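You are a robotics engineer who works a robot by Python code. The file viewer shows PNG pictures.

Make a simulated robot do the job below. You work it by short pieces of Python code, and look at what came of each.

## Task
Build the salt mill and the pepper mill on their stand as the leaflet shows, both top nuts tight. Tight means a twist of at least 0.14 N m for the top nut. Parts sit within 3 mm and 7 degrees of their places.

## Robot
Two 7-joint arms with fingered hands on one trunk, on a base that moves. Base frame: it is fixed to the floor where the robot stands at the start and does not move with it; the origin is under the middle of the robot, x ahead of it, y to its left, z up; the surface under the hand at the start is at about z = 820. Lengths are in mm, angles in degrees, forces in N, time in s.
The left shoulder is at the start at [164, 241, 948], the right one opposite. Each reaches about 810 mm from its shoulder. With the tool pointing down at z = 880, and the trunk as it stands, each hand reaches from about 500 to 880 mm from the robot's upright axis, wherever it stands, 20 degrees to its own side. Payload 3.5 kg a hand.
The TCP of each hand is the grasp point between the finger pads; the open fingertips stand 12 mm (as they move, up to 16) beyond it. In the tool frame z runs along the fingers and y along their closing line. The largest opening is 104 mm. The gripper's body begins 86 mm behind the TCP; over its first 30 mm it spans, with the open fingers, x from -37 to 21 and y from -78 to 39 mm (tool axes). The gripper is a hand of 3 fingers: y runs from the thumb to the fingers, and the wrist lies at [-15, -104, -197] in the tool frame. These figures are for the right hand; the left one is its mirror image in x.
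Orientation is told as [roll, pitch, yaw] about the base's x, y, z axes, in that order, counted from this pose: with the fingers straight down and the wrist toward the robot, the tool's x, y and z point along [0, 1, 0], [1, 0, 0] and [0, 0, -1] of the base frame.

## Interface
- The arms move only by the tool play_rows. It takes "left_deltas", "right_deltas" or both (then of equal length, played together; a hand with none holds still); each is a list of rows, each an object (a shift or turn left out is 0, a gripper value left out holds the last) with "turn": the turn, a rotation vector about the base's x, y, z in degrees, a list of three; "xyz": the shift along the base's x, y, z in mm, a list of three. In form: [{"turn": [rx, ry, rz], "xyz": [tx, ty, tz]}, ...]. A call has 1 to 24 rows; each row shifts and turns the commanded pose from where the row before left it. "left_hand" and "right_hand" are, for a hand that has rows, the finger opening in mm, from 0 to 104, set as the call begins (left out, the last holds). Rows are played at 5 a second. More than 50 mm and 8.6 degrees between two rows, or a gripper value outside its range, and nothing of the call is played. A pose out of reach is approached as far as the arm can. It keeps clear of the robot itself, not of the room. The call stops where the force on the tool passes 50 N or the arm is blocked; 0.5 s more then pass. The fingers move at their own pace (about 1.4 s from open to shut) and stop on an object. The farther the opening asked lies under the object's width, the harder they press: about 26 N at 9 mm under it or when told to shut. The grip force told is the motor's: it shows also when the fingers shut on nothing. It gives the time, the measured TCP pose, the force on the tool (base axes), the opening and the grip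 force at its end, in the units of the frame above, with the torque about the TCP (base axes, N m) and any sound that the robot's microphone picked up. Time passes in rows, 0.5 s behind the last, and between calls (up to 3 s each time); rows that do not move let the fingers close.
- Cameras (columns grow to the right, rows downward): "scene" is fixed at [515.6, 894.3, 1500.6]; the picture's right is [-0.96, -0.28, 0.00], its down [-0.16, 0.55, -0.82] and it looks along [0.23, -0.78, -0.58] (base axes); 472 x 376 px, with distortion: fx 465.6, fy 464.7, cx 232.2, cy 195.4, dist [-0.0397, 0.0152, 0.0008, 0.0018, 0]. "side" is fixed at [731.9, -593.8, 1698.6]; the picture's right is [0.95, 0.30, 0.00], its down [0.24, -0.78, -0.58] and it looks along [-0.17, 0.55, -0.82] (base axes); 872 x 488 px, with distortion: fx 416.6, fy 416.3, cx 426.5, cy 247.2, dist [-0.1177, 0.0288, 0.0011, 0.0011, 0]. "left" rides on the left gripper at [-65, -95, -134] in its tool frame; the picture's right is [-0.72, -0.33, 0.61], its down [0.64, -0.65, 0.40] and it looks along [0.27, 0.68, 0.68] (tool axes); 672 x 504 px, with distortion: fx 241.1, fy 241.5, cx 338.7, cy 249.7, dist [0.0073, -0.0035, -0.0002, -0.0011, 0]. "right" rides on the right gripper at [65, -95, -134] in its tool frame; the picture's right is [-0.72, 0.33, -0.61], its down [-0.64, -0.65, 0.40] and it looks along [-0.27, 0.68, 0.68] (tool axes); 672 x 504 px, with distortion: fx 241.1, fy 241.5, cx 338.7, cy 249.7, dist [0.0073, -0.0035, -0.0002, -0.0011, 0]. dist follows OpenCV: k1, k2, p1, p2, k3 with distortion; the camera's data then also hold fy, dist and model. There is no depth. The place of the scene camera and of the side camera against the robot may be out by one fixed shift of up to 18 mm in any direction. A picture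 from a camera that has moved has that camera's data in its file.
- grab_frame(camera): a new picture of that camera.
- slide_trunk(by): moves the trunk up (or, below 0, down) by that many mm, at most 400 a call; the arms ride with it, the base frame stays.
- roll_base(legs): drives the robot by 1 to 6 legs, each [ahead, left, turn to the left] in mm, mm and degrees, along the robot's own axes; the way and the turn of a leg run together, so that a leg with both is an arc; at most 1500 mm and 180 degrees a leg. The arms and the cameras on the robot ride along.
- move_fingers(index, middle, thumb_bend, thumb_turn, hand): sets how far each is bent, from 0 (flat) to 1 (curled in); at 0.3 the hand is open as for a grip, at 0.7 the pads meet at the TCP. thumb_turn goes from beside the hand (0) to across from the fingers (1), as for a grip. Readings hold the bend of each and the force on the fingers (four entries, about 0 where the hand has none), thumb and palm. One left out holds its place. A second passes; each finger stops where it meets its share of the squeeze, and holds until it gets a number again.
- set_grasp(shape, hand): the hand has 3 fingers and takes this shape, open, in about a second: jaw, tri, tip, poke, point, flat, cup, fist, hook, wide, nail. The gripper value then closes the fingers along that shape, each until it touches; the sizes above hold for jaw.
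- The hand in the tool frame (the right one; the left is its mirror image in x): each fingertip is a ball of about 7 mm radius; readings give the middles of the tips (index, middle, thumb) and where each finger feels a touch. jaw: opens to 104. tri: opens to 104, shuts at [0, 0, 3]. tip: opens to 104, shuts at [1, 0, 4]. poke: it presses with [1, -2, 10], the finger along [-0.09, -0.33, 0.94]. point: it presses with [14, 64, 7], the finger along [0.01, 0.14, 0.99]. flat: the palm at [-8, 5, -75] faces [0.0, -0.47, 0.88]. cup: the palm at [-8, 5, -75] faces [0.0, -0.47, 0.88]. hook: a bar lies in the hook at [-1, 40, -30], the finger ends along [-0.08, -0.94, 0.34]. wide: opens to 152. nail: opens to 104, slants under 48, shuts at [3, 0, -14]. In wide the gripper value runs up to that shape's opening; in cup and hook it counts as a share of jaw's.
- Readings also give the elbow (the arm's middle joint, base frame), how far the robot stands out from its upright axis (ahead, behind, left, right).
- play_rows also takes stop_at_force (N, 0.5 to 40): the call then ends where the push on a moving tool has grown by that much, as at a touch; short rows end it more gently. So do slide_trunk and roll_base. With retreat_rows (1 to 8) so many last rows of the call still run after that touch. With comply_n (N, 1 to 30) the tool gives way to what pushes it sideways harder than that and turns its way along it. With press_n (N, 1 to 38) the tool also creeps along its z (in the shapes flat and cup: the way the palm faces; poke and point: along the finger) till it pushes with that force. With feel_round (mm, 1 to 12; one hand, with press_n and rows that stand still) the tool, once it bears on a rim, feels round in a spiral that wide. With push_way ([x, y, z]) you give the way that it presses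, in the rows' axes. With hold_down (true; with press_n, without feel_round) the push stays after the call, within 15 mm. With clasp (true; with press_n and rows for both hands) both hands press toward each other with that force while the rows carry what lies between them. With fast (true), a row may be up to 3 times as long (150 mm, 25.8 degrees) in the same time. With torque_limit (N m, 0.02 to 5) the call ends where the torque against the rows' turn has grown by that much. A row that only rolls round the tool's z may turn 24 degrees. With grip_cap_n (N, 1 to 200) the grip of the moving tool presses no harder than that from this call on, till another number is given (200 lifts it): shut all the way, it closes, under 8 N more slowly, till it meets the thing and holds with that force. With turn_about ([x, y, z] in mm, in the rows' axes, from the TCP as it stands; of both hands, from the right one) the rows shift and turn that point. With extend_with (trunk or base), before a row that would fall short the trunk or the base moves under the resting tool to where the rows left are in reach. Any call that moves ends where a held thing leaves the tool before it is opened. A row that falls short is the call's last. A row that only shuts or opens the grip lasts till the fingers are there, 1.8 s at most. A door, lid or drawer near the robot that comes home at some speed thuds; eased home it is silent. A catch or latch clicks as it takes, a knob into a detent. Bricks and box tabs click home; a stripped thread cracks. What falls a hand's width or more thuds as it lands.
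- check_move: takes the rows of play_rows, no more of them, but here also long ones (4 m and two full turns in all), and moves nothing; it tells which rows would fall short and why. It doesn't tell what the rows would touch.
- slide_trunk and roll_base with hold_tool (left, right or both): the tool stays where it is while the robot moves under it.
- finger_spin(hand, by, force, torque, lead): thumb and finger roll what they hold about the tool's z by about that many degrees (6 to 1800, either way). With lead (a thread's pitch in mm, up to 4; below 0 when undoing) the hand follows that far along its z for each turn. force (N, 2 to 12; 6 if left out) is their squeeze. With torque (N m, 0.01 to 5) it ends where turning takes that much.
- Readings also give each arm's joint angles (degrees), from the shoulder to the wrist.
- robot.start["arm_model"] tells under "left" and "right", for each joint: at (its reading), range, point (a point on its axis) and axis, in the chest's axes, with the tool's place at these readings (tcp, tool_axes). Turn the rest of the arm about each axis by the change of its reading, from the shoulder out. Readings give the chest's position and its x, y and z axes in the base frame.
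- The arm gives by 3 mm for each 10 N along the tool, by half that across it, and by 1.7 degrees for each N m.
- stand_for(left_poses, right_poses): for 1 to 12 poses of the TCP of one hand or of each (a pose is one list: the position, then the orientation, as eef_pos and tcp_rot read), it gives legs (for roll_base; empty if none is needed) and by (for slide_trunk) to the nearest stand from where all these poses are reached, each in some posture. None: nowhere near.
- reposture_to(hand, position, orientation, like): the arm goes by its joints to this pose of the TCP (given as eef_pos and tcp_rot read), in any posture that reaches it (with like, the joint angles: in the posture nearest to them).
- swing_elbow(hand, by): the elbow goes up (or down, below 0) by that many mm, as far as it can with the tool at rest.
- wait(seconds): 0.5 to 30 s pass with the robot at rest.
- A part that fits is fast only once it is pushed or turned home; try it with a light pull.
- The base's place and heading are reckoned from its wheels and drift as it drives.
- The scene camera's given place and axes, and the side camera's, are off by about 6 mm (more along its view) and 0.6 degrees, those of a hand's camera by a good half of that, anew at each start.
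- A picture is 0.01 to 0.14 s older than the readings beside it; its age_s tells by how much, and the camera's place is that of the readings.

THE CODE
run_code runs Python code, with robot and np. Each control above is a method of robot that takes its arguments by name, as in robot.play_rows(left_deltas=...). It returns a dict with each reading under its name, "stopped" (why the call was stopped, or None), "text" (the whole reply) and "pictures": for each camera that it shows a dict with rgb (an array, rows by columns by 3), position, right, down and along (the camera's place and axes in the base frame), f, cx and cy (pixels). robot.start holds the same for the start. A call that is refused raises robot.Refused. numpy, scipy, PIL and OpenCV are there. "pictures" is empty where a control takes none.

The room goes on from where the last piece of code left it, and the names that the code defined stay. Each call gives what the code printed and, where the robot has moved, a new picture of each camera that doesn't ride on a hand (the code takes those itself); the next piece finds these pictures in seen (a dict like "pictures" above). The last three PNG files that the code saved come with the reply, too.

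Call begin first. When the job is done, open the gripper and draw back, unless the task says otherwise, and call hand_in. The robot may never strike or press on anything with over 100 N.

Request:
begin()

```text
The code runs in /workdir/runs/start0.
t: 0.0
left_eef_pos: [522.9, 141.8, 1153.6]
left_tcp_rot: [0.0, 0.0, 0.0]
left_force: [0.4, 0.2, 0.8]
left_ft_torque: [-0.01, -0.03, 0.01]
left_grip_width: 103.6
left_gripper_force: 0.0
left_shape: jaw
left_bend: [0.3, 0.3, 0.3, 0.97]
left_finger forces: [0.0, 0.0, 0.1, 0.0, 0.0, 0.0]
left_fingertips: [[-6.2, 58.2, 3.0], [11.2, 59.6, 3.9], [-0.4, -58.9, 2.2]]
left_joint angles: [158.9, 26.0, -69.2, 79.4, 93.0, -115.2, 55.4]
left_elbow: [356.9, 349.4, 1154.1]
right_eef_pos: [472.8, -314.3, 1100.7]
right_tcp_rot: [0.0, -0.1, 0.0]
right_force: [-0.6, -0.2, 0.7]
right_ft_torque: [0.01, 0.03, -0.01]
right_grip_width: 103.6
right_gripper_force: 0.0
right_shape: jaw
right_bend: [0.3, 0.3, 0.3, 0.97]
right_finger forces: [0.0, 0.0, 0.0, 0.0, 0.0, 0.0]
right_fingertips: [[5.7, 57.5, 3.0], [-11.6, 59.1, 3.5], [-0.2, -59.1, 1.9]]
right_joint angles: [158.7, 58.7, -70.1, 100.7, 99.6, -115.2, 44.8]
right_elbow: [284.7, -486.0, 1079.9]
trunk travel left (down, up): [-50.0, 704.0]
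robot x, y, heading: [-0.5, -3.5, -0.0]
stands out: [598.0, 240.0, 424.0, 556.0]
chest position: [146.0, -0.4, 954.7]
chest axes: [[0.9141, 0.0, -0.4054], [0.0, 1.0, 0.0], [0.4054, 0.0, 0.9141]]
at 0 s; pictures: scene, side
```

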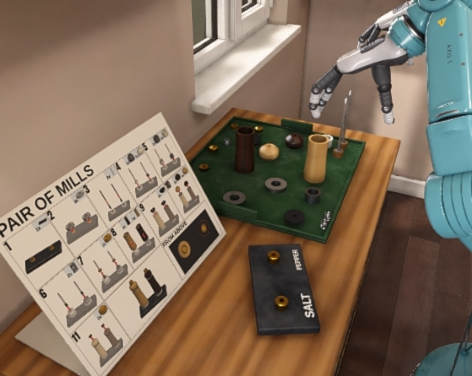

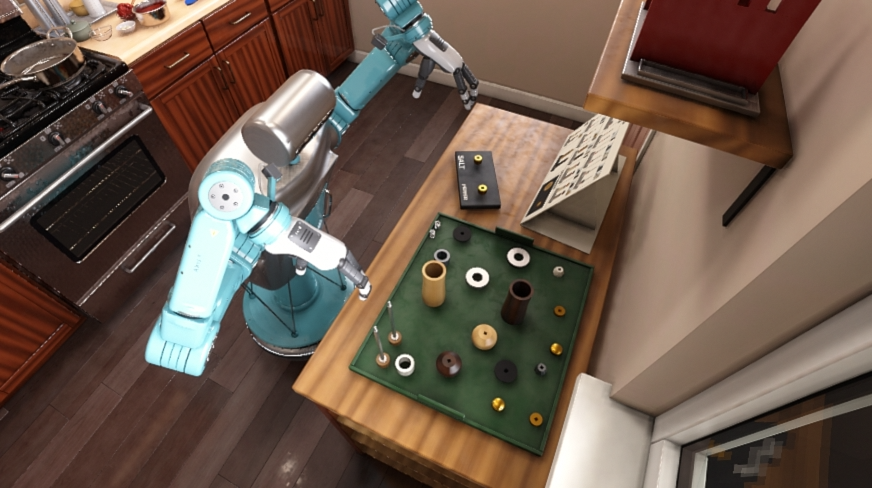

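```python
import numpy as np, cv2, json
from PIL import Image
print(robot.start.keys())
print(robot.start['arm_model'])
def save(p,name,scale=1):
    im=Image.fromarray(p['rgb'])
    if scale!=1: im=im.resize((int(im.width*scale),int(im.height*scale)),Image.LANCZOS)
    im.save(name)
r=robot.grab_frame(camera='left'); print(r.keys()); print({k:v for k,v in r['pictures']['left'].items() if k!='rgb'})
save(r['pictures']['left'],'l.png',1.5)
r=robot.grab_frame(camera='right')
save(r['pictures']['right'],'r.png',1.5)
r=robot.grab_frame(camera='scene')
save(r['pictures']['scene'],'s.png',3)
```

```text
dict_keys(['stopped', 'text', 't', 'left_eef_pos', 'left_tcp_rot', 'left_force', 'left_ft_torque', 'left_grip_width', 'left_gripper_force', 'left_shape', 'left_bend', 'left_finger forces', 'left_fingertips', 'left_joint angles', 'left_elbow', 'right_eef_pos', 'right_tcp_rot', 'right_force', 'right_ft_torque', 'right_grip_width', 'right_gripper_force', 'right_shape', 'right_bend', 'right_finger forces', 'right_fingertips', 'right_joint angles', 'right_elbow', 'trunk travel left (down, up)', 'robot x, y, heading', 'stands out', 'chest position', 'chest axes', 'pictures', 'arm_model'])
{'left': {'at': [158.9, 26.0, -69.17, 79.37, 92.98, -115.17, 55.37], 'range': [[-66.0, 170.0], [-23.0, 147.0], [-147.0, 147.0], [2.0, 144.0], [-164.0, 164.0], [-115.0, 115.0], [-172.0, 172.0]], 'point': [[20.0, 173.5, 0.0], [20.0, 240.5, 0.0], [49.3, 280.2, 75.9], [112.3, 348.6, 267.6], [111.6, 299.1, 347.0], [88.6, 158.1, 471.2], [136.7, 158.1, 444.5]], 'axis': [[0.0, -1.0, 0.0], [-0.9329, 0.0, 0.36], [-0.3236, -0.4383, -0.8385], [0.9281, -0.3196, -0.1911], [0.1214, 0.7448, -0.6561], [-0.3998, -0.5683, -0.7191], [-0.8739, -0.0003, 0.4862]], 'slides': [False, False, False, False, False, False, False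], 'tcp': [264.1, 143.0, 333.2], 'tool_axes': [[-0.0003, 1.0, 0.0001], [0.9142, 0.0002, 0.4053], [0.4053, 0.0003, -0.9142]]}, 'right': {'at': [158.67, 58.7, -70.08, 100.7, 99.64, -115.17, 44.82], 'range': [[-66.0, 170.0], [-23.0, 147.0], [-147.0, 147.0], [2.0, 144.0], [-164.0, 164.0], [-115.0, 115.0], [-172.0, 172.0]], 'point': [[20.0, -173.5, 0.0], [20.0, -240.5, 0.0], [37.1, -317.8, 43.8], [76.3, -484.2, 171.0], [76.2, -448.8, 257.7], [64.8, -327.9, 402.9], [112.9, -327.9, 376.2]], 'axis': [[0.0, -1.0, 0.0], [0.9315, 0.0, -0.3638], [0.189, -0.8544, 0.4839], [-0.9817, -0.177, 0.0708], [-0.0598, 0.6386, 0.7672], [0.3429, -0.7087, 0.6166], [0.8739, -0.0001, -0.4861]], 'slides': [False, False, False, False, False, False, False], 'tcp': [240.3, -312.9, 265.0], 'tool_axes': [[-0.0003, 1.0, -0.0008], [0.9141, 0.0006, 0.4054], [0.4054, -0.0006, -0.9141]]}}
dict_keys(['stopped', 'text', 'taken', 'pictures'])
{'position': array([ 426. ,   77.9, 1287.2]), 'right': array([-0.326 , -0.7193, -0.6135]), 'down': array([-0.6531,  0.6405, -0.4039]), 'along': array([ 0.6835,  0.269 , -0.6786]), 'f': 241.1, 'cx': 338.7, 'cy': 249.7, 'fy': 241.5, 'dist': array([ 0.0073, -0.0035, -0.0002, -0.0011,  0.    ]), 'model': 'radial', 'age_s': 0.128}
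at 0 s; pictures: l.png, r.png, s.png
```

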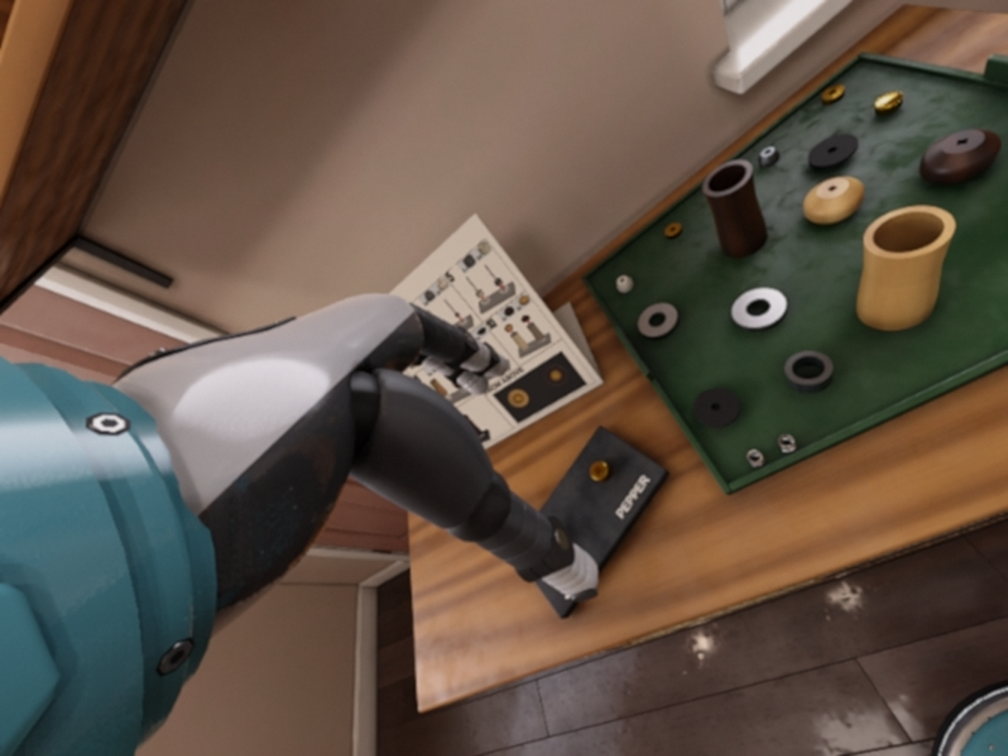

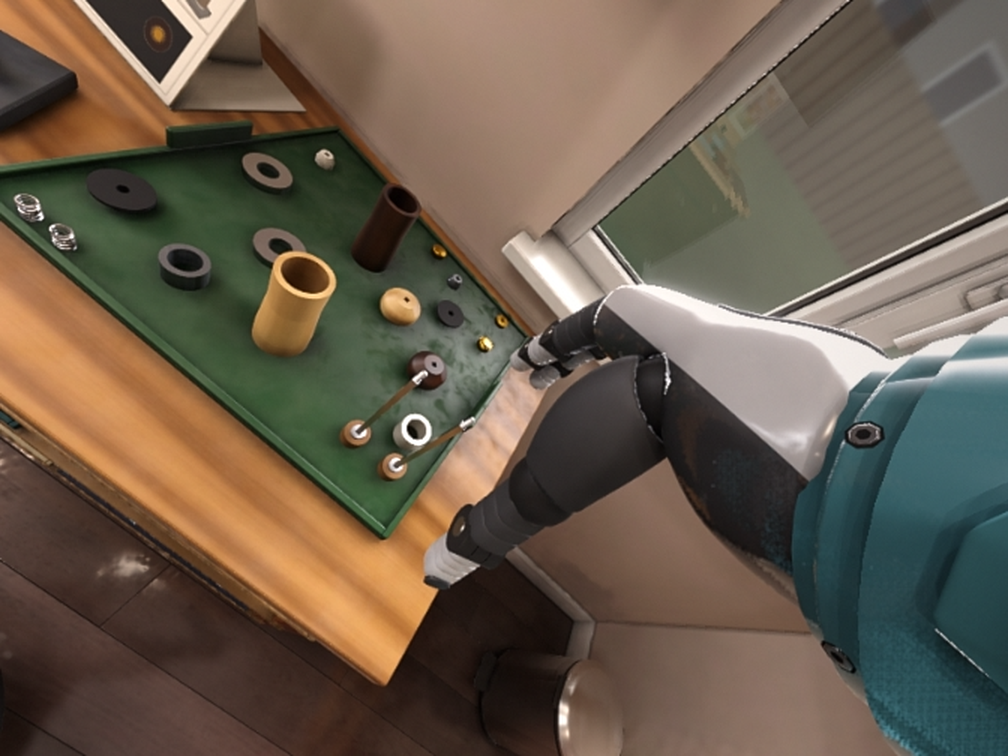

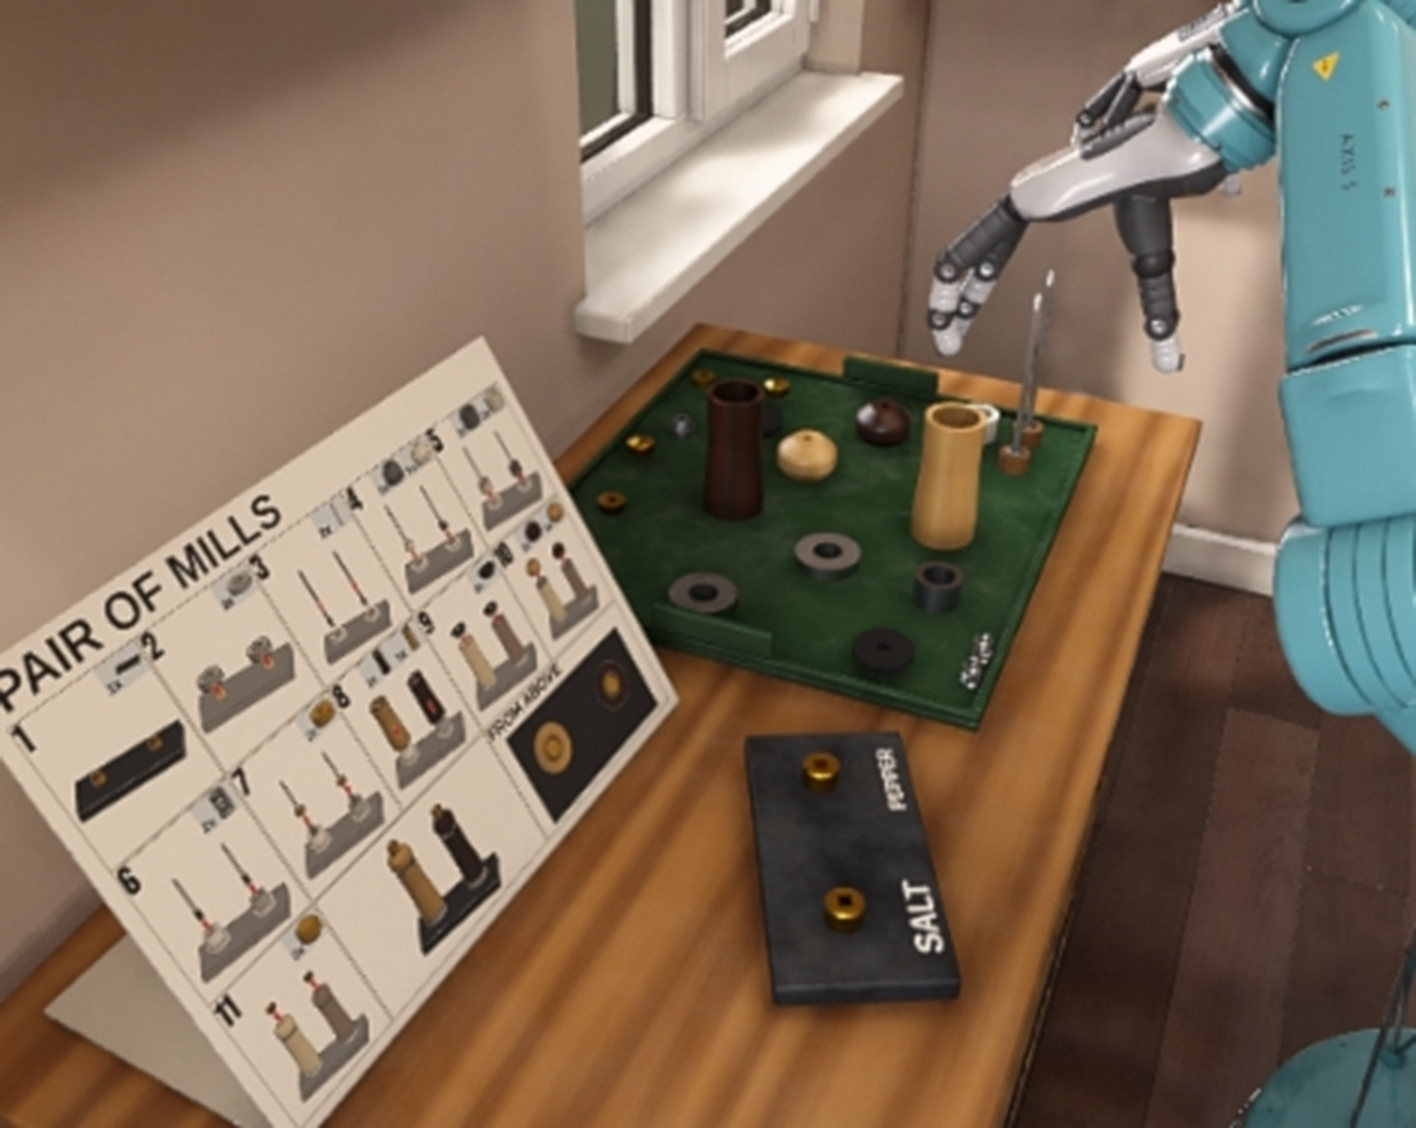

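```python
from scipy.spatial.transform import Rotation as Rot
R0=np.array([[0,1,0],[1,0,0],[0,0,-1]],float).T
def rpy2R(rpy): return Rot.from_euler('xyz',rpy,degrees=True).as_matrix()@R0
def R2rpy(R): return Rot.from_matrix(R@R0.T).as_euler('xyz',degrees=True)
def K_(p): return np.array([[p['f'],0,p['cx']],[0,p.get('fy',p['f']),p['cy']],[0,0,1]],float)
def Rc(p):
    M=np.array([p['right'],p['down'],p['along']],float)
    u,s,vt=np.linalg.svd(M); return u@vt
def ray(p,uv):
    n=cv2.undistortPoints(np.array([[uv]],float),K_(p),np.array(p['dist'],float))[0,0]
    d=Rc(p).T@np.array([n[0],n[1],1.]); return np.array(p['position'],float),d/np.linalg.norm(d)
def onz(p,uv,z):
    o,d=ray(p,uv); return o+d*(z-o[2])/d[2]
def proj(p,X):
    X=np.atleast_2d(np.array(X,float)); Y=(X-p['position'])@Rc(p).T
    return cv2.projectPoints(Y,np.zeros(3),np.zeros(3),K_(p),np.array(p['dist'],float))[0][:,0]
def tri(obs):
    A=np.zeros((3,3));b=np.zeros(3);rs=[]
    for p,uv in obs:
        o,d=ray(p,uv);M=np.eye(3)-np.outer(d,d);A+=M;b+=M@o;rs.append((o,M))
    X=np.linalg.solve(A,b); return X,[float(np.linalg.norm(M@(X-o))) for o,M in rs]
def grab(c): return robot.grab_frame(camera=c)['pictures'][c]
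P0={c:grab(c) for c in ['scene','side','left','right']}
np.set_printoptions(precision=2,suppress=True)
s,sd,l,rr=[P0[c] for c in ['scene','side','left','right']]
print('pepper peg',tri([(s,(821/3,768/3)),(sd,(482,187)),(l,(599/1.5,469/1.5))]))
print('salt peg',tri([(s,(845/3,903/3)),(sd,(478,157))]))
print('leaflet TR',tri([(s,(483/3,338/3)),(l,(476/1.5,214/1.5))]))
print('leaflet BR',tri([(s,(679/3,701/3)),(l,(604/1.5,382/1.5)),(sd,(521,223)),(rr,(170/1.5,106/1.5))]))
print('leaflet BL',onz(s,(305/3,1128/3),822))
print('tray corner near-left',tri([(s,(977/3,722/3)),(l,(728/1.5,490/1.5)),(sd,(439,213))]))
print('tray corner near-right',tri([(s,(1096/3,426/3)),(rr,(385/1.5,535/1.5)),(sd,(350,369))]))
print('tray corner far-right',tri([(s,(702/3,350/3)),(l,(862/1.5,55/1.5)),(sd,(542,455))]))
print('tray corner far-left',tri([(rr,(338/1.5,128/1.5)),(l,(585/1.5,277/1.5)),(sd,(594,267))]))
print('table near right',tri([(s,(1200/3,421/3)),(rr,(385/1.5,684/1.5)),(sd,(293,388))]))
print('table near left',tri([(l,(419/1.5,710/1.5)),(sd,(477,104))]))
print('shelf corner', ray(sd,(585,108)))
save(sd,'sd.png',2)
```

```text
pepper peg (array([631.88, 203.5 , 859.4 ]), [1.6822235436204591, 12.552869031531625, 11.69261512132401])
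salt peg (array([596.39, 324.44, 865.97]), [5.873232315545376, 5.873232315545272])
leaflet TR (array([ 897.96,   99.18, 1084.19]), [6.730418666200999, 6.730418666200882])
leaflet BR (array([754.19, 132.58, 827.18]), [3.1444815747979327, 11.136670447566473, 17.43819554235514, 5.875893739162214])
leaflet BL [846.22 526.85 822.  ]
tray corner near-left (array([538.93,  99.24, 837.5 ]), [3.1474744822480947, 10.457018115601814, 11.873354359670001])
tray corner near-right (array([ 483.86, -362.41,  842.55]), [5.452501901575535, 1.1335328902680977, 6.12696322317675])
tray corner far-right (array([ 896.5 , -415.39,  839.02]), [6.151750417907496, 10.309605125912803, 10.73262919876233])
tray corner far-left (array([958.41,  49.42, 826.88]), [3.533687521738391, 12.709692968074032, 15.347833360702053])
table near right (array([ 382.57, -436.01,  827.36]), [4.919303103040801, 1.8797908083447799, 3.946071553995473])
table near left (array([520.68, 667.44, 788.73]), [11.881806761023652, 11.881806761023576])
shelf corner (array([ 731.9, -593.8, 1698.6]), array([ 0.1 ,  0.83, -0.55]))
at 0 s; pictures: sd.png
```

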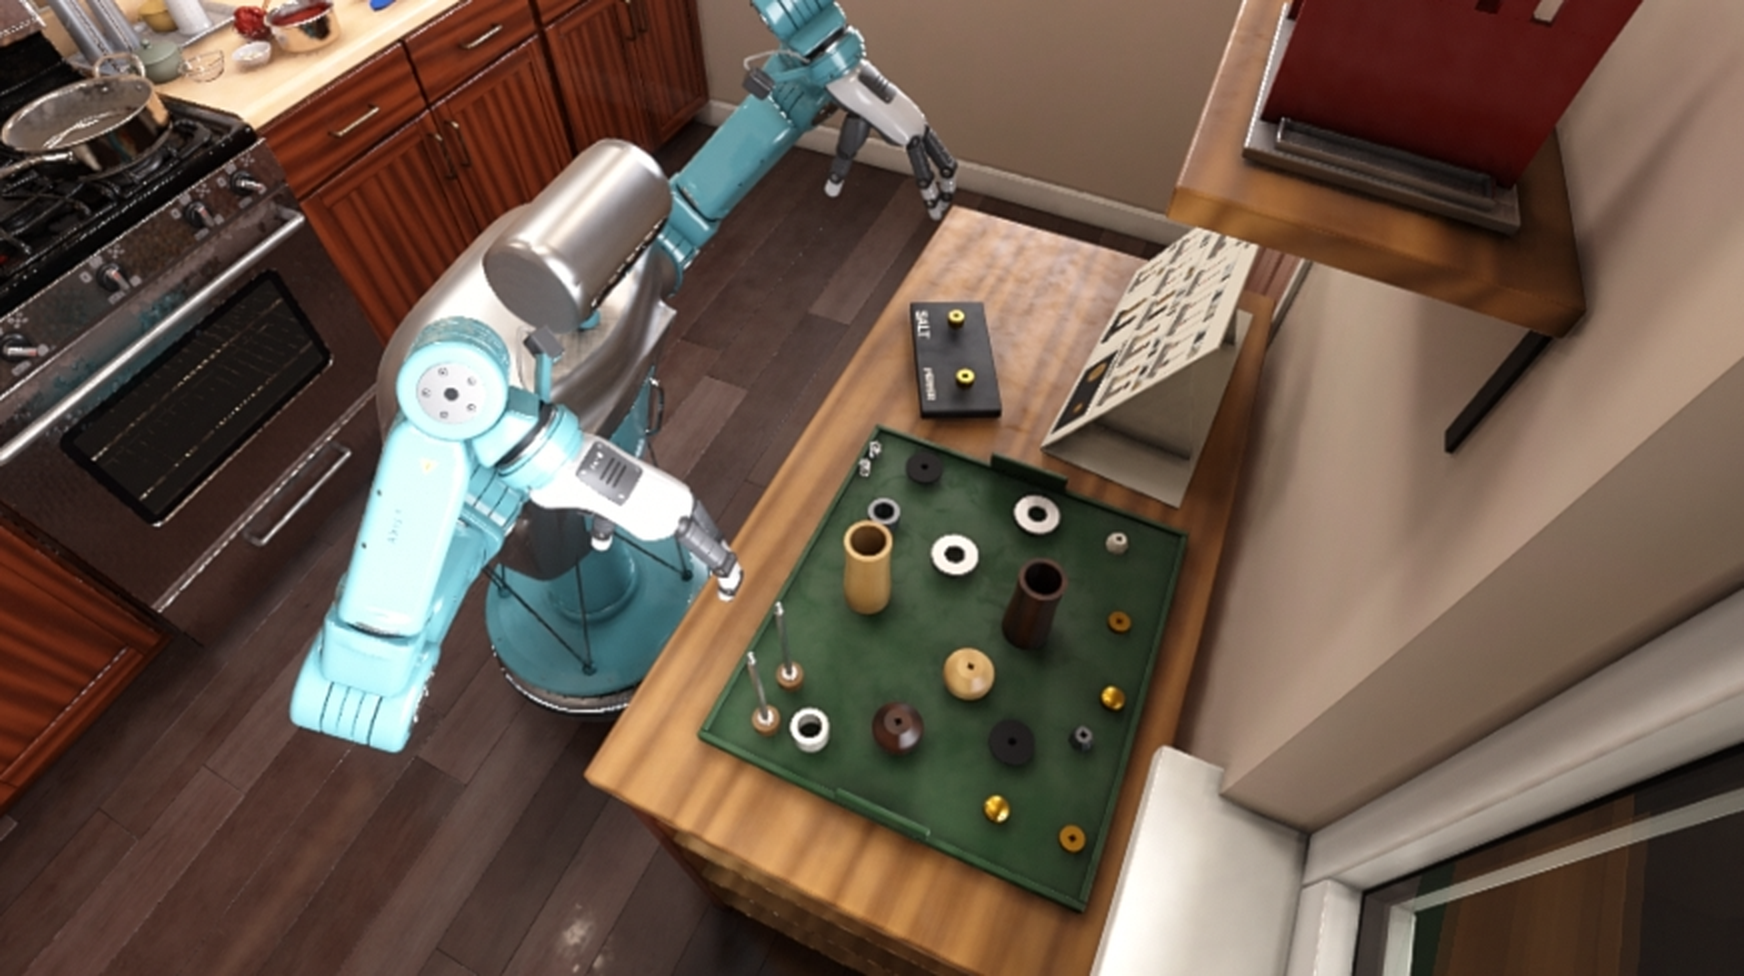

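```python
ST={'r':robot.start}
def upd(r):
    if 'left_eef_pos' in r: ST['r']=r
    return r
def pose(h):
    r=ST['r']; return np.array(r[h+'_eef_pos'],float),rpy2R(r[h+'_tcp_rot'])
def rep(h,r=None):
    r=r or ST['r']
    print(f"t={r['t']} {h} pos={r[h+'_eef_pos']} rot={r[h+'_tcp_rot']} F={r[h+'_force']} T={r[h+'_ft_torque']} w={r[h+'_grip_width']} gf={r[h+'_gripper_force']} stop={r['stopped']}")
def mkrows(p0,Ra,p1,Rb,step=40,astep=7.5):
    dp=np.array(p1,float)-p0; rv=Rot.from_matrix(Rb@Ra.T).as_rotvec(degrees=True)
    n=int(max(1,np.ceil(np.linalg.norm(dp)/step),np.ceil(np.linalg.norm(rv)/astep)))
    return [{'xyz':(dp/n).tolist(),'turn':(rv/n).tolist()} for _ in range(n)]
def play(h,rows,grip=None,**kw):
    a={h+'_deltas':rows}
    if grip is not None: a[h+'_hand']=float(grip)
    return upd(robot.play_rows(**a,**kw))
def asR(o,Ra):
    if o is None: return Ra
    o=np.array(o,float)
    return o if o.shape==(3,3) else rpy2R(o)
def chk(h,p=None,o=None):
    p0,Ra=pose(h); p1=p0 if p is None else np.array(p,float)
    rv=Rot.from_matrix(asR(o,Ra)@Ra.T).as_rotvec(degrees=True)
    return robot.check_move(**{h+'_deltas':[{'xyz':(p1-p0).tolist(),'turn':rv.tolist()}]})
def move(h,p=None,o=None,grip=None,step=40,astep=7.5,quiet=False,**kw):
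    p0,Ra=pose(h); p1=p0 if p is None else np.array(p,float)
    rows=mkrows(p0,Ra,p1,asR(o,Ra),step,astep)
    for i in range(0,len(rows),24):
        r=play(h,rows[i:i+24],grip if i==0 else None,**kw)
        if r['stopped']: break
    if not quiet or r['stopped']: rep(h)
    return r
c=chk('left',[650,330,1020],[0,-10,25]); print(c['text'])
```

```text
every row is in reach
left fingertips at the last pose, as now bent (base frame): [[704.0, 350.0, 1027.0], [698.0, 366.0, 1026.0], [597.0, 307.0, 1008.0]]
at 0 s; pictures: scene, side
```

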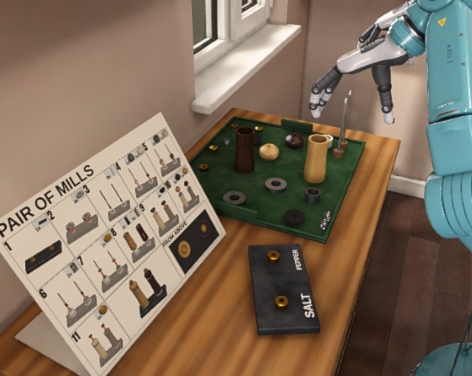

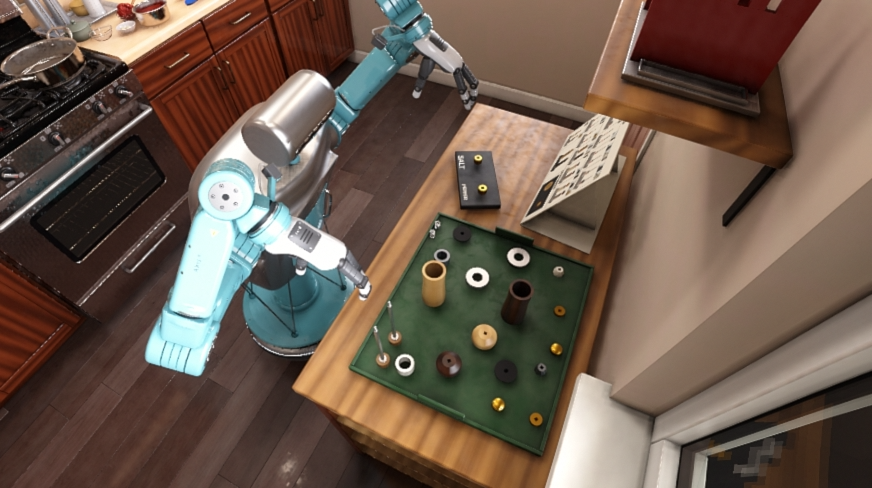

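```python
move('left',[690,400,1000],[0,-15,25])
pl=grab('left'); save(pl,'l.png',2)
```

```text
t=2.3 left pos=[687.9, 401.4, 999.9] rot=[-0.1, -15.0, 25.0] F=[-0.4, -0.9, 0.5] T=[0.03, -0.01, 0.03] w=103.6 gf=0.1 stop=None
at 2 s; pictures: scene, side, l.png
```

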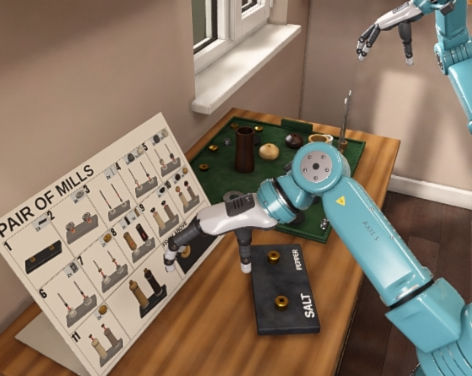

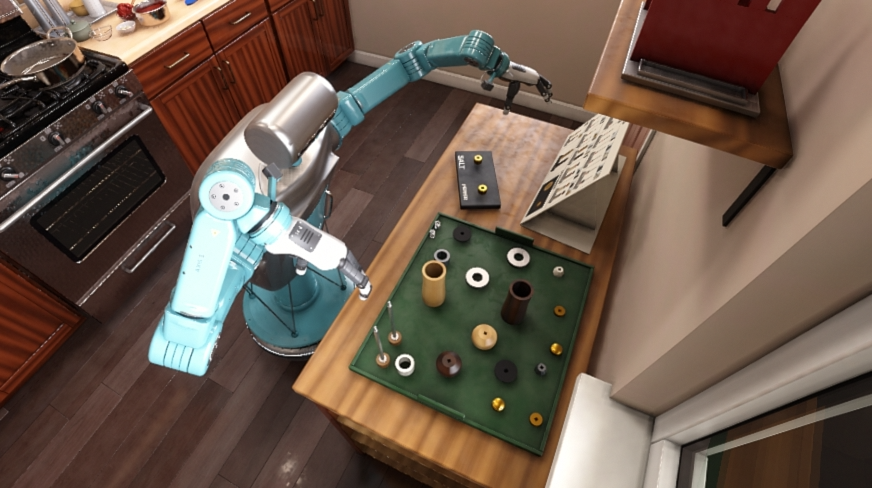

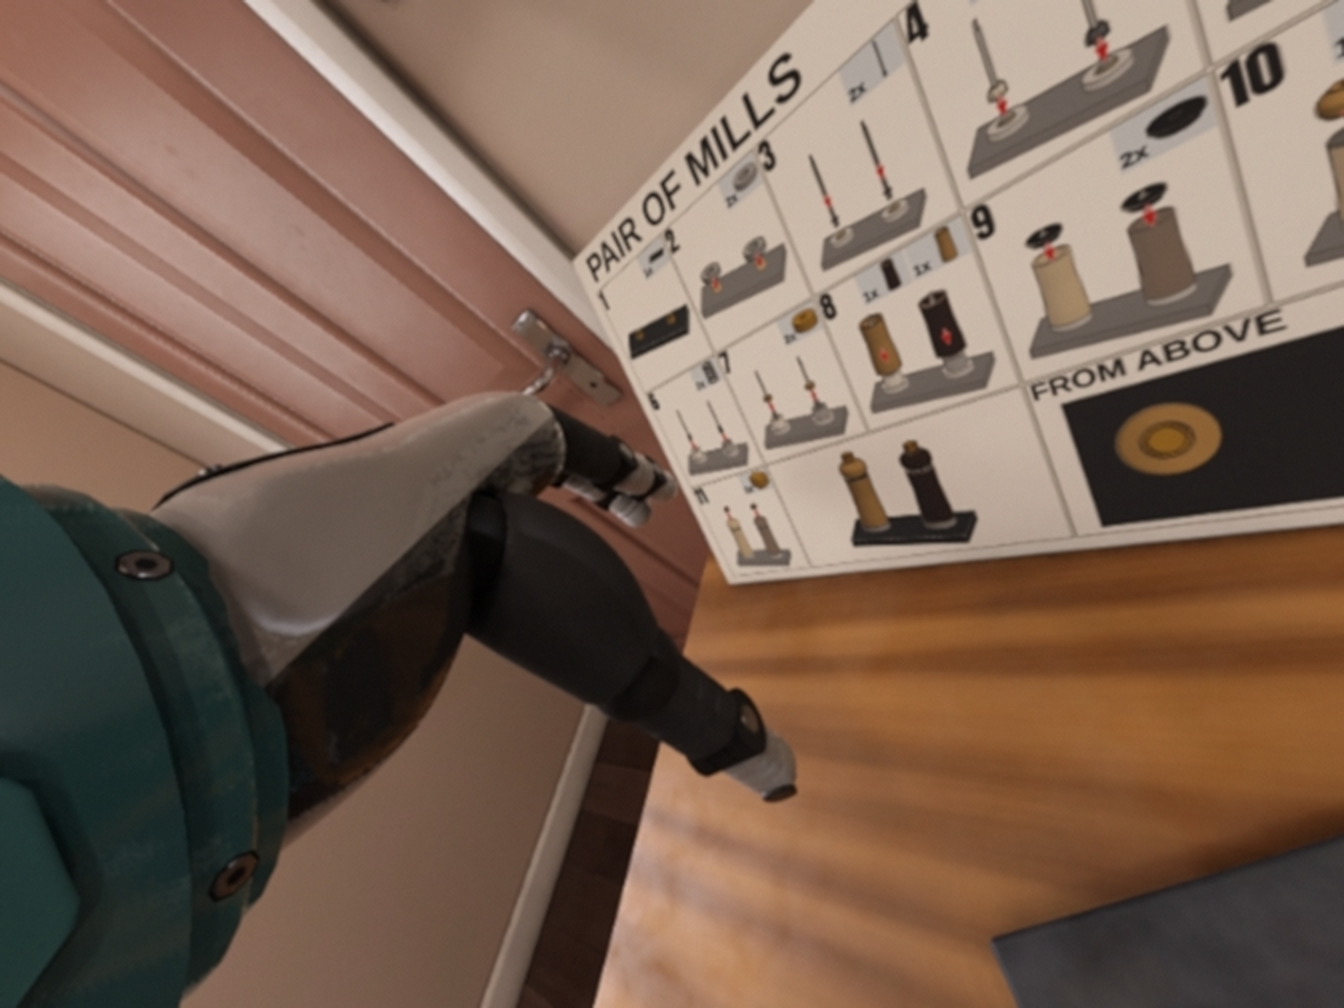

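```python
for nm,a,b in [('salt above',(1168,438),(553,747)),('BL',(731,583),(305,1128)),('n9',(985,222),(427,623)),('n1',(604,302),(22,740)),('n11',(702,497),(229,1011)),('n4',(917,24),(351,500))]:
    print(nm,tri([(pl,np.array(a)/2),(s,np.array(b)/3)]))
move('left',[720,400,1020],[0,-25,0])
pl2=grab('left'); save(pl2,'l.png',2)
```

```text
salt above (array([802.44, 248.91, 868.18]), [4.106599401344655, 4.106599401344686])
BL (array([835.17, 534.38, 830.29]), [6.46191562693276, 6.461915626932814])
n9 (array([872.94, 271.96, 972.93]), [4.32951360224667, 4.329513602246767])
n1 (array([ 967.74,  506.43, 1050.03]), [4.925715117617334, 4.925715117617113])
n11 (array([878.32, 519.22, 895.38]), [4.666222235359901, 4.666222235359862])
n4 (array([ 920.1 ,  262.55, 1049.87]), [4.308632982766059, 4.308632982766252])
t=3.6 left pos=[721.7, 400.1, 1019.5] rot=[0.1, -24.8, -0.3] F=[0.2, -0.2, -0.8] T=[0.0, -0.01, -0.01] w=103.6 gf=0.1 stop=None
at 4 s; pictures: scene, side, l.png
```

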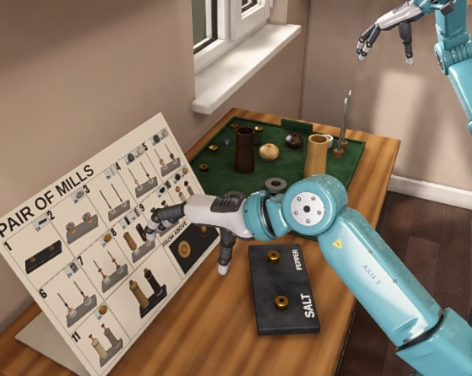

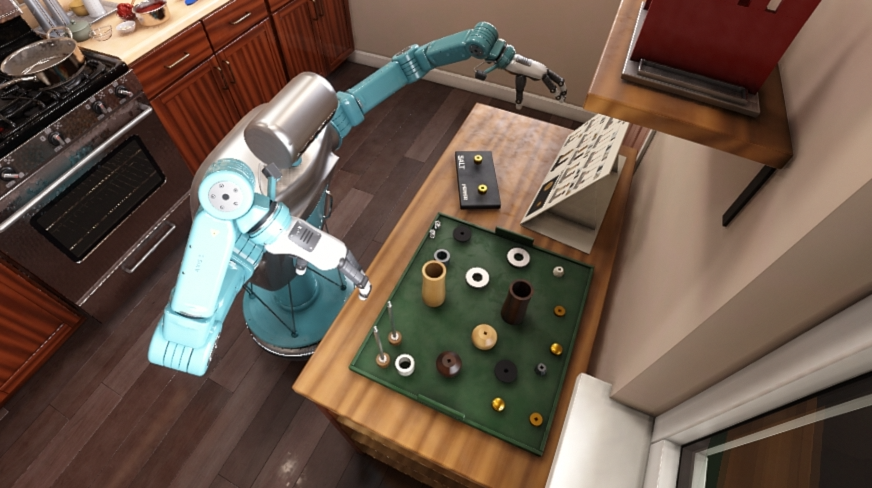

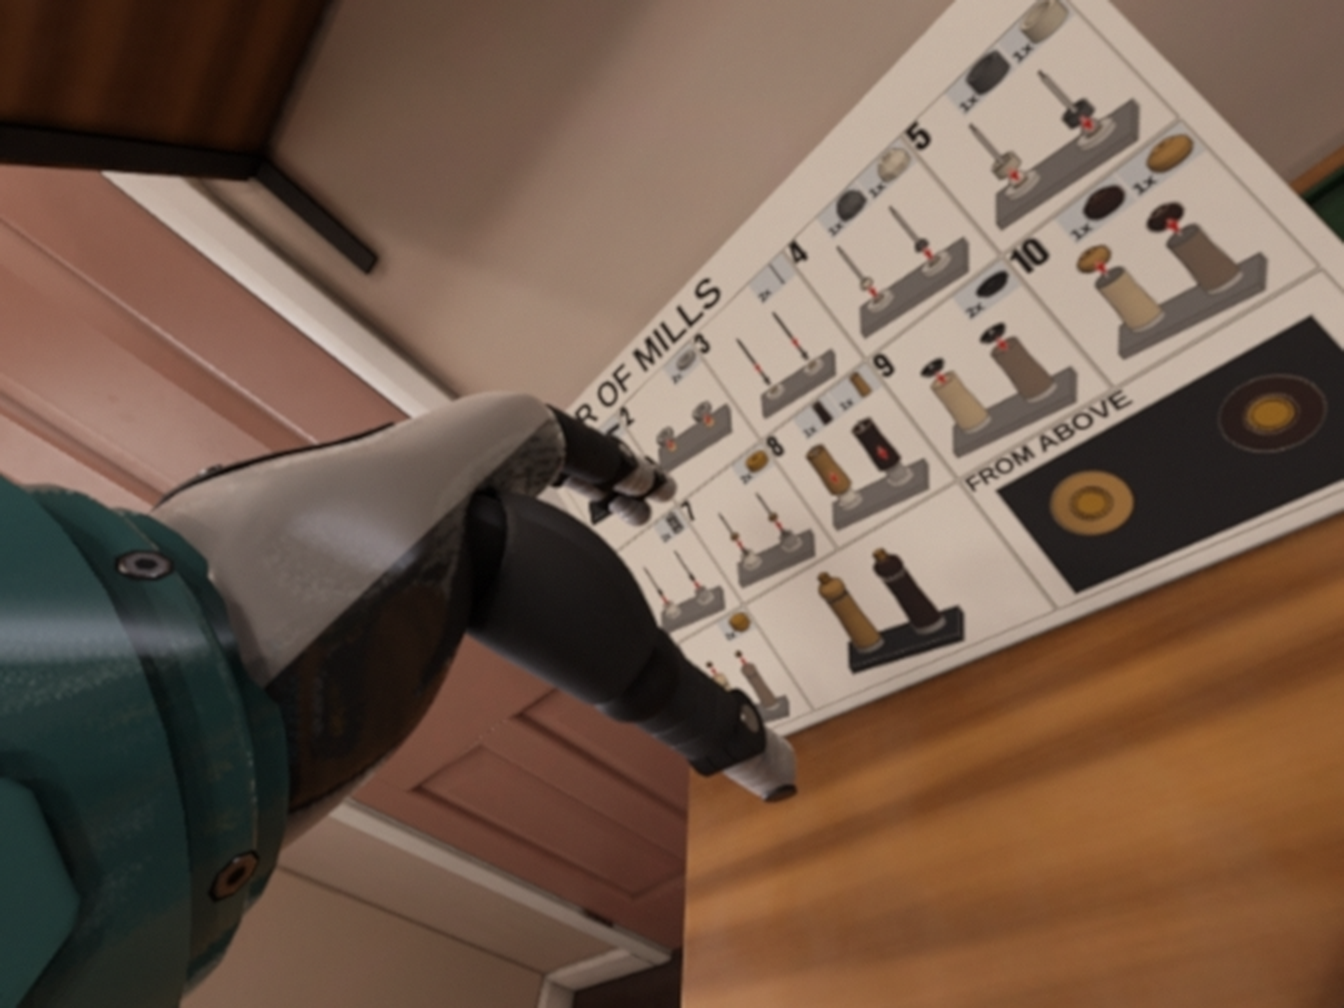

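```python
LO=np.array([835,534,830.]);LU=np.array([-0.19,-0.98,0]);LU/=np.linalg.norm(LU)
LV=np.array([0.5,-0.097,0.86]);LV-=LU*(LV@LU);LV/=np.linalg.norm(LV);LN=np.cross(LU,LV);print(LN)
def rect(p,O,U,V,u0,u1,v0,v1,sc):
    us=np.arange(u0,u1,1/sc);vs=np.arange(v1,v0,-1/sc)
    uu,vv=np.meshgrid(us,vs);X=O+uu[...,None]*U+vv[...,None]*V
    Y=(X.reshape(-1,3)-p['position'])@Rc(p).T
    x=Y[:,0]/Y[:,2];y=Y[:,1]/Y[:,2];k1,k2,p1,p2,k3=p['dist'];r2=x*x+y*y
    f=1+k1*r2+k2*r2*r2
    xd=x*f+2*p1*x*y+p2*(r2+2*x*x);yd=y*f+p1*(r2+2*y*y)+2*p2*x*y
    mx=(xd*p['f']+p['cx']);my=(yd*p.get('fy',p['f'])+p['cy']);bad=(Y[:,2]<=0)|(r2>5);mx[bad]=-10;my[bad]=-10
    return cv2.remap(p['rgb'],mx.reshape(uu.shape).astype('f4'),my.reshape(uu.shape).astype('f4'),cv2.INTER_CUBIC)
for P in ([800,380,1020],[830,520,1020]):
    print((np.array(P)-LO)@LN, chk('left',P,[0,-25,0])['text'])
move('left',[810,380,1020],[0,-25,0],grip=10)
pl3=grab('left')
Image.fromarray(rect(pl3,LO,LU,LV,170,430,-10,280,4.5)).save('a.png')
```

```text
[-0.84  0.16  0.51]
101.16334225064145 every row is in reach
left fingertips at the last pose, as now bent (base frame): [[854.0, 374.0, 1042.0], [855.0, 391.0, 1041.0], [748.0, 380.0, 993.0]]
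98.74992100552157 left hand would fall short: row 1 (row 1: the arm is stretched; short by 25.0 mm and 0.0 degrees; no clear posture reaches the last pose from here; it does with the base 100.0 mm ahead and 0.0 to the left; it does with the tool turned by [19.0, -21.0, 9.0] degrees about the base axes; with extend_with the robot looks for a place from which the rows are in reach)
left fingertips at the last pose, as now bent (base frame): [[884.0, 514.0, 1042.0], [885.0, 531.0, 1041.0], [778.0, 520.0, 993.0]]
t=4.6 left pos=[811.0, 380.6, 1019.1] rot=[-0.2, -25.0, 0.1] F=[0.2, 0.0, 1.0] T=[-0.01, 0.01, 0.01] w=48.3 gf=0.0 stop=None
at 5 s; pictures: scene, side, a.png
```

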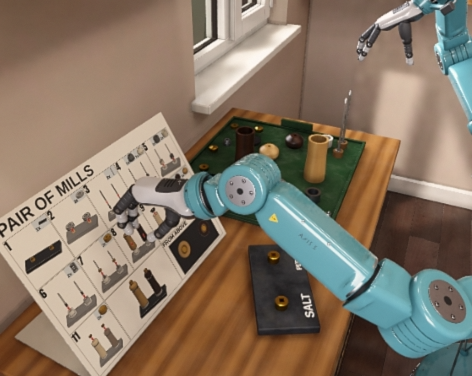

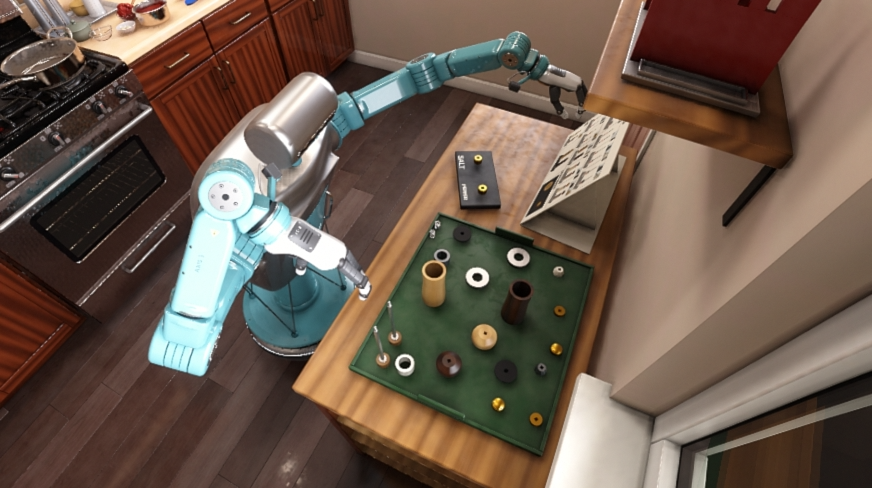

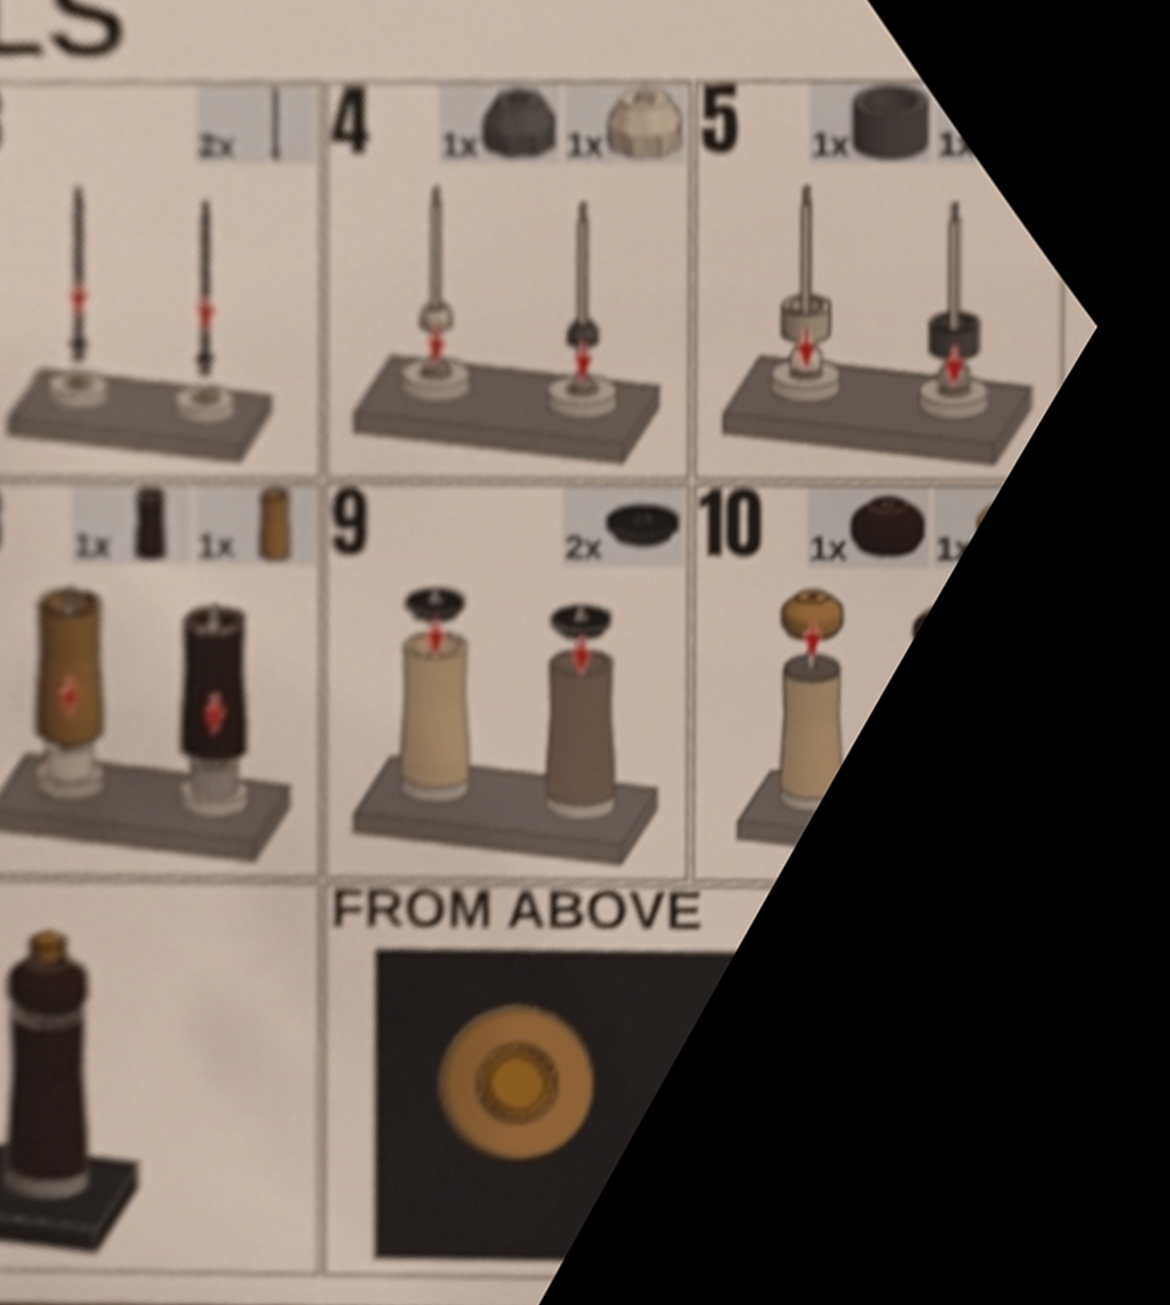

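```python
for P,o in (([820,560,1020],[0,-45,10]),([840,560,1020],[0,-50,10]),([840,580,1000],[0,-55,15]),([800,560,1020],[0,-35,10])):
    print((np.array(P)-LO)@LN, chk('left',P,o)['text'])
Image.fromarray(rect(pl2,LO,LU,LV,170,430,-10,280,4)).save('a.png')
```

```text
113.74761017162368 every row is in reach
left fingertips at the last pose, as now bent (base frame): [[833.0, 556.0, 1028.0], [830.0, 573.0, 1029.0], [809.0, 558.0, 1007.0]]
96.85366145578452 every row is in reach
left fingertips at the last pose, as now bent (base frame): [[852.0, 556.0, 1029.0], [850.0, 573.0, 1030.0], [831.0, 558.0, 1006.0]]
89.93752580625204 every row is in reach
left fingertips at the last pose, as now bent (base frame): [[851.0, 577.0, 1010.0], [848.0, 593.0, 1011.0], [832.0, 578.0, 985.0]]
130.64155888746282 every row is in reach
left fingertips at the last pose, as now bent (base frame): [[814.0, 556.0, 1026.0], [811.0, 573.0, 1026.0], [787.0, 557.0, 1009.0]]
at 5 s; pictures: scene, side, a.png
```

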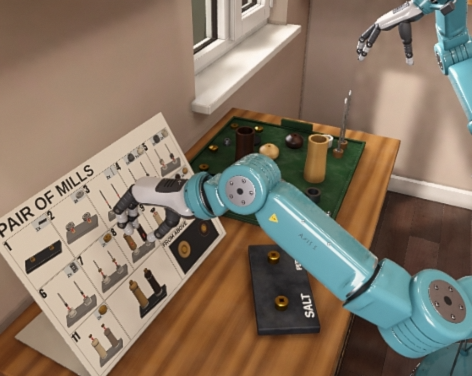

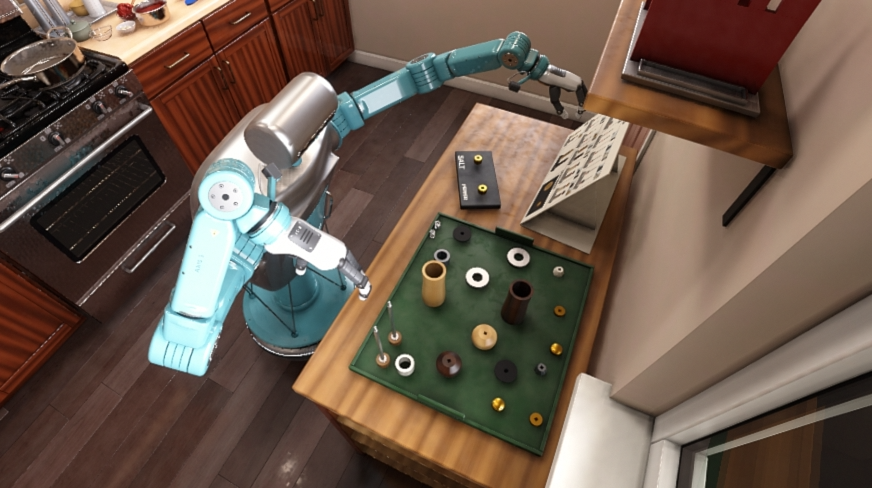

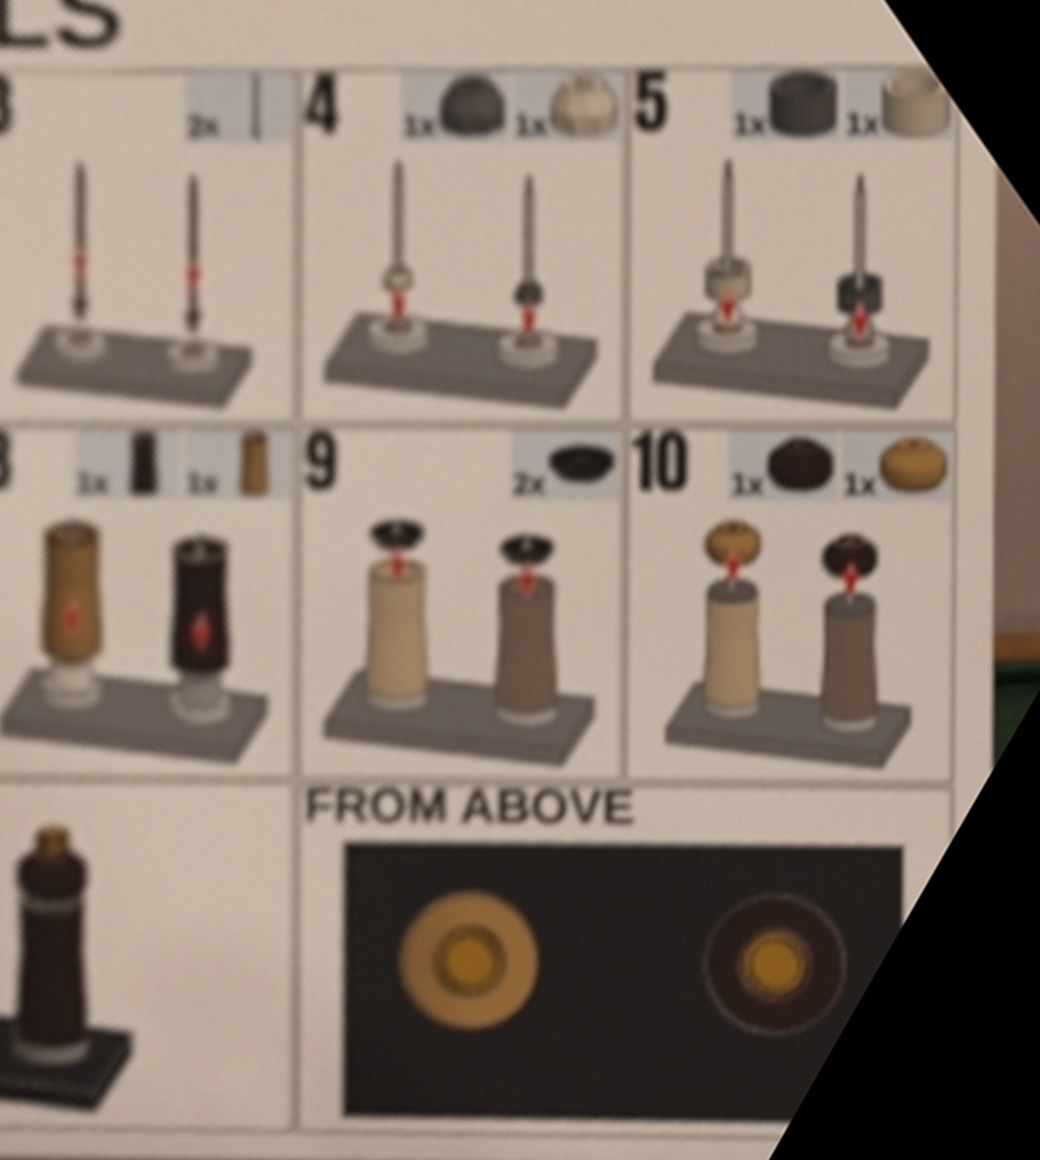

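```python
move('left',[840,570,1020],[0,-45,10])
pl4=grab('left'); save(pl4,'l.png',1.5)
Image.fromarray(rect(pl4,LO,LU,LV,-5,255,-10,280,4.5)).save('a.png')
```

```text
t=6.8 left pos=[837.8, 569.1, 1020.5] rot=[0.5, -45.2, 10.2] F=[0.3, -0.2, -0.6] T=[0.02, -0.03, 0.01] w=10.3 gf=0.1 stop=None
at 7 s; pictures: scene, side, l.png, a.png
```

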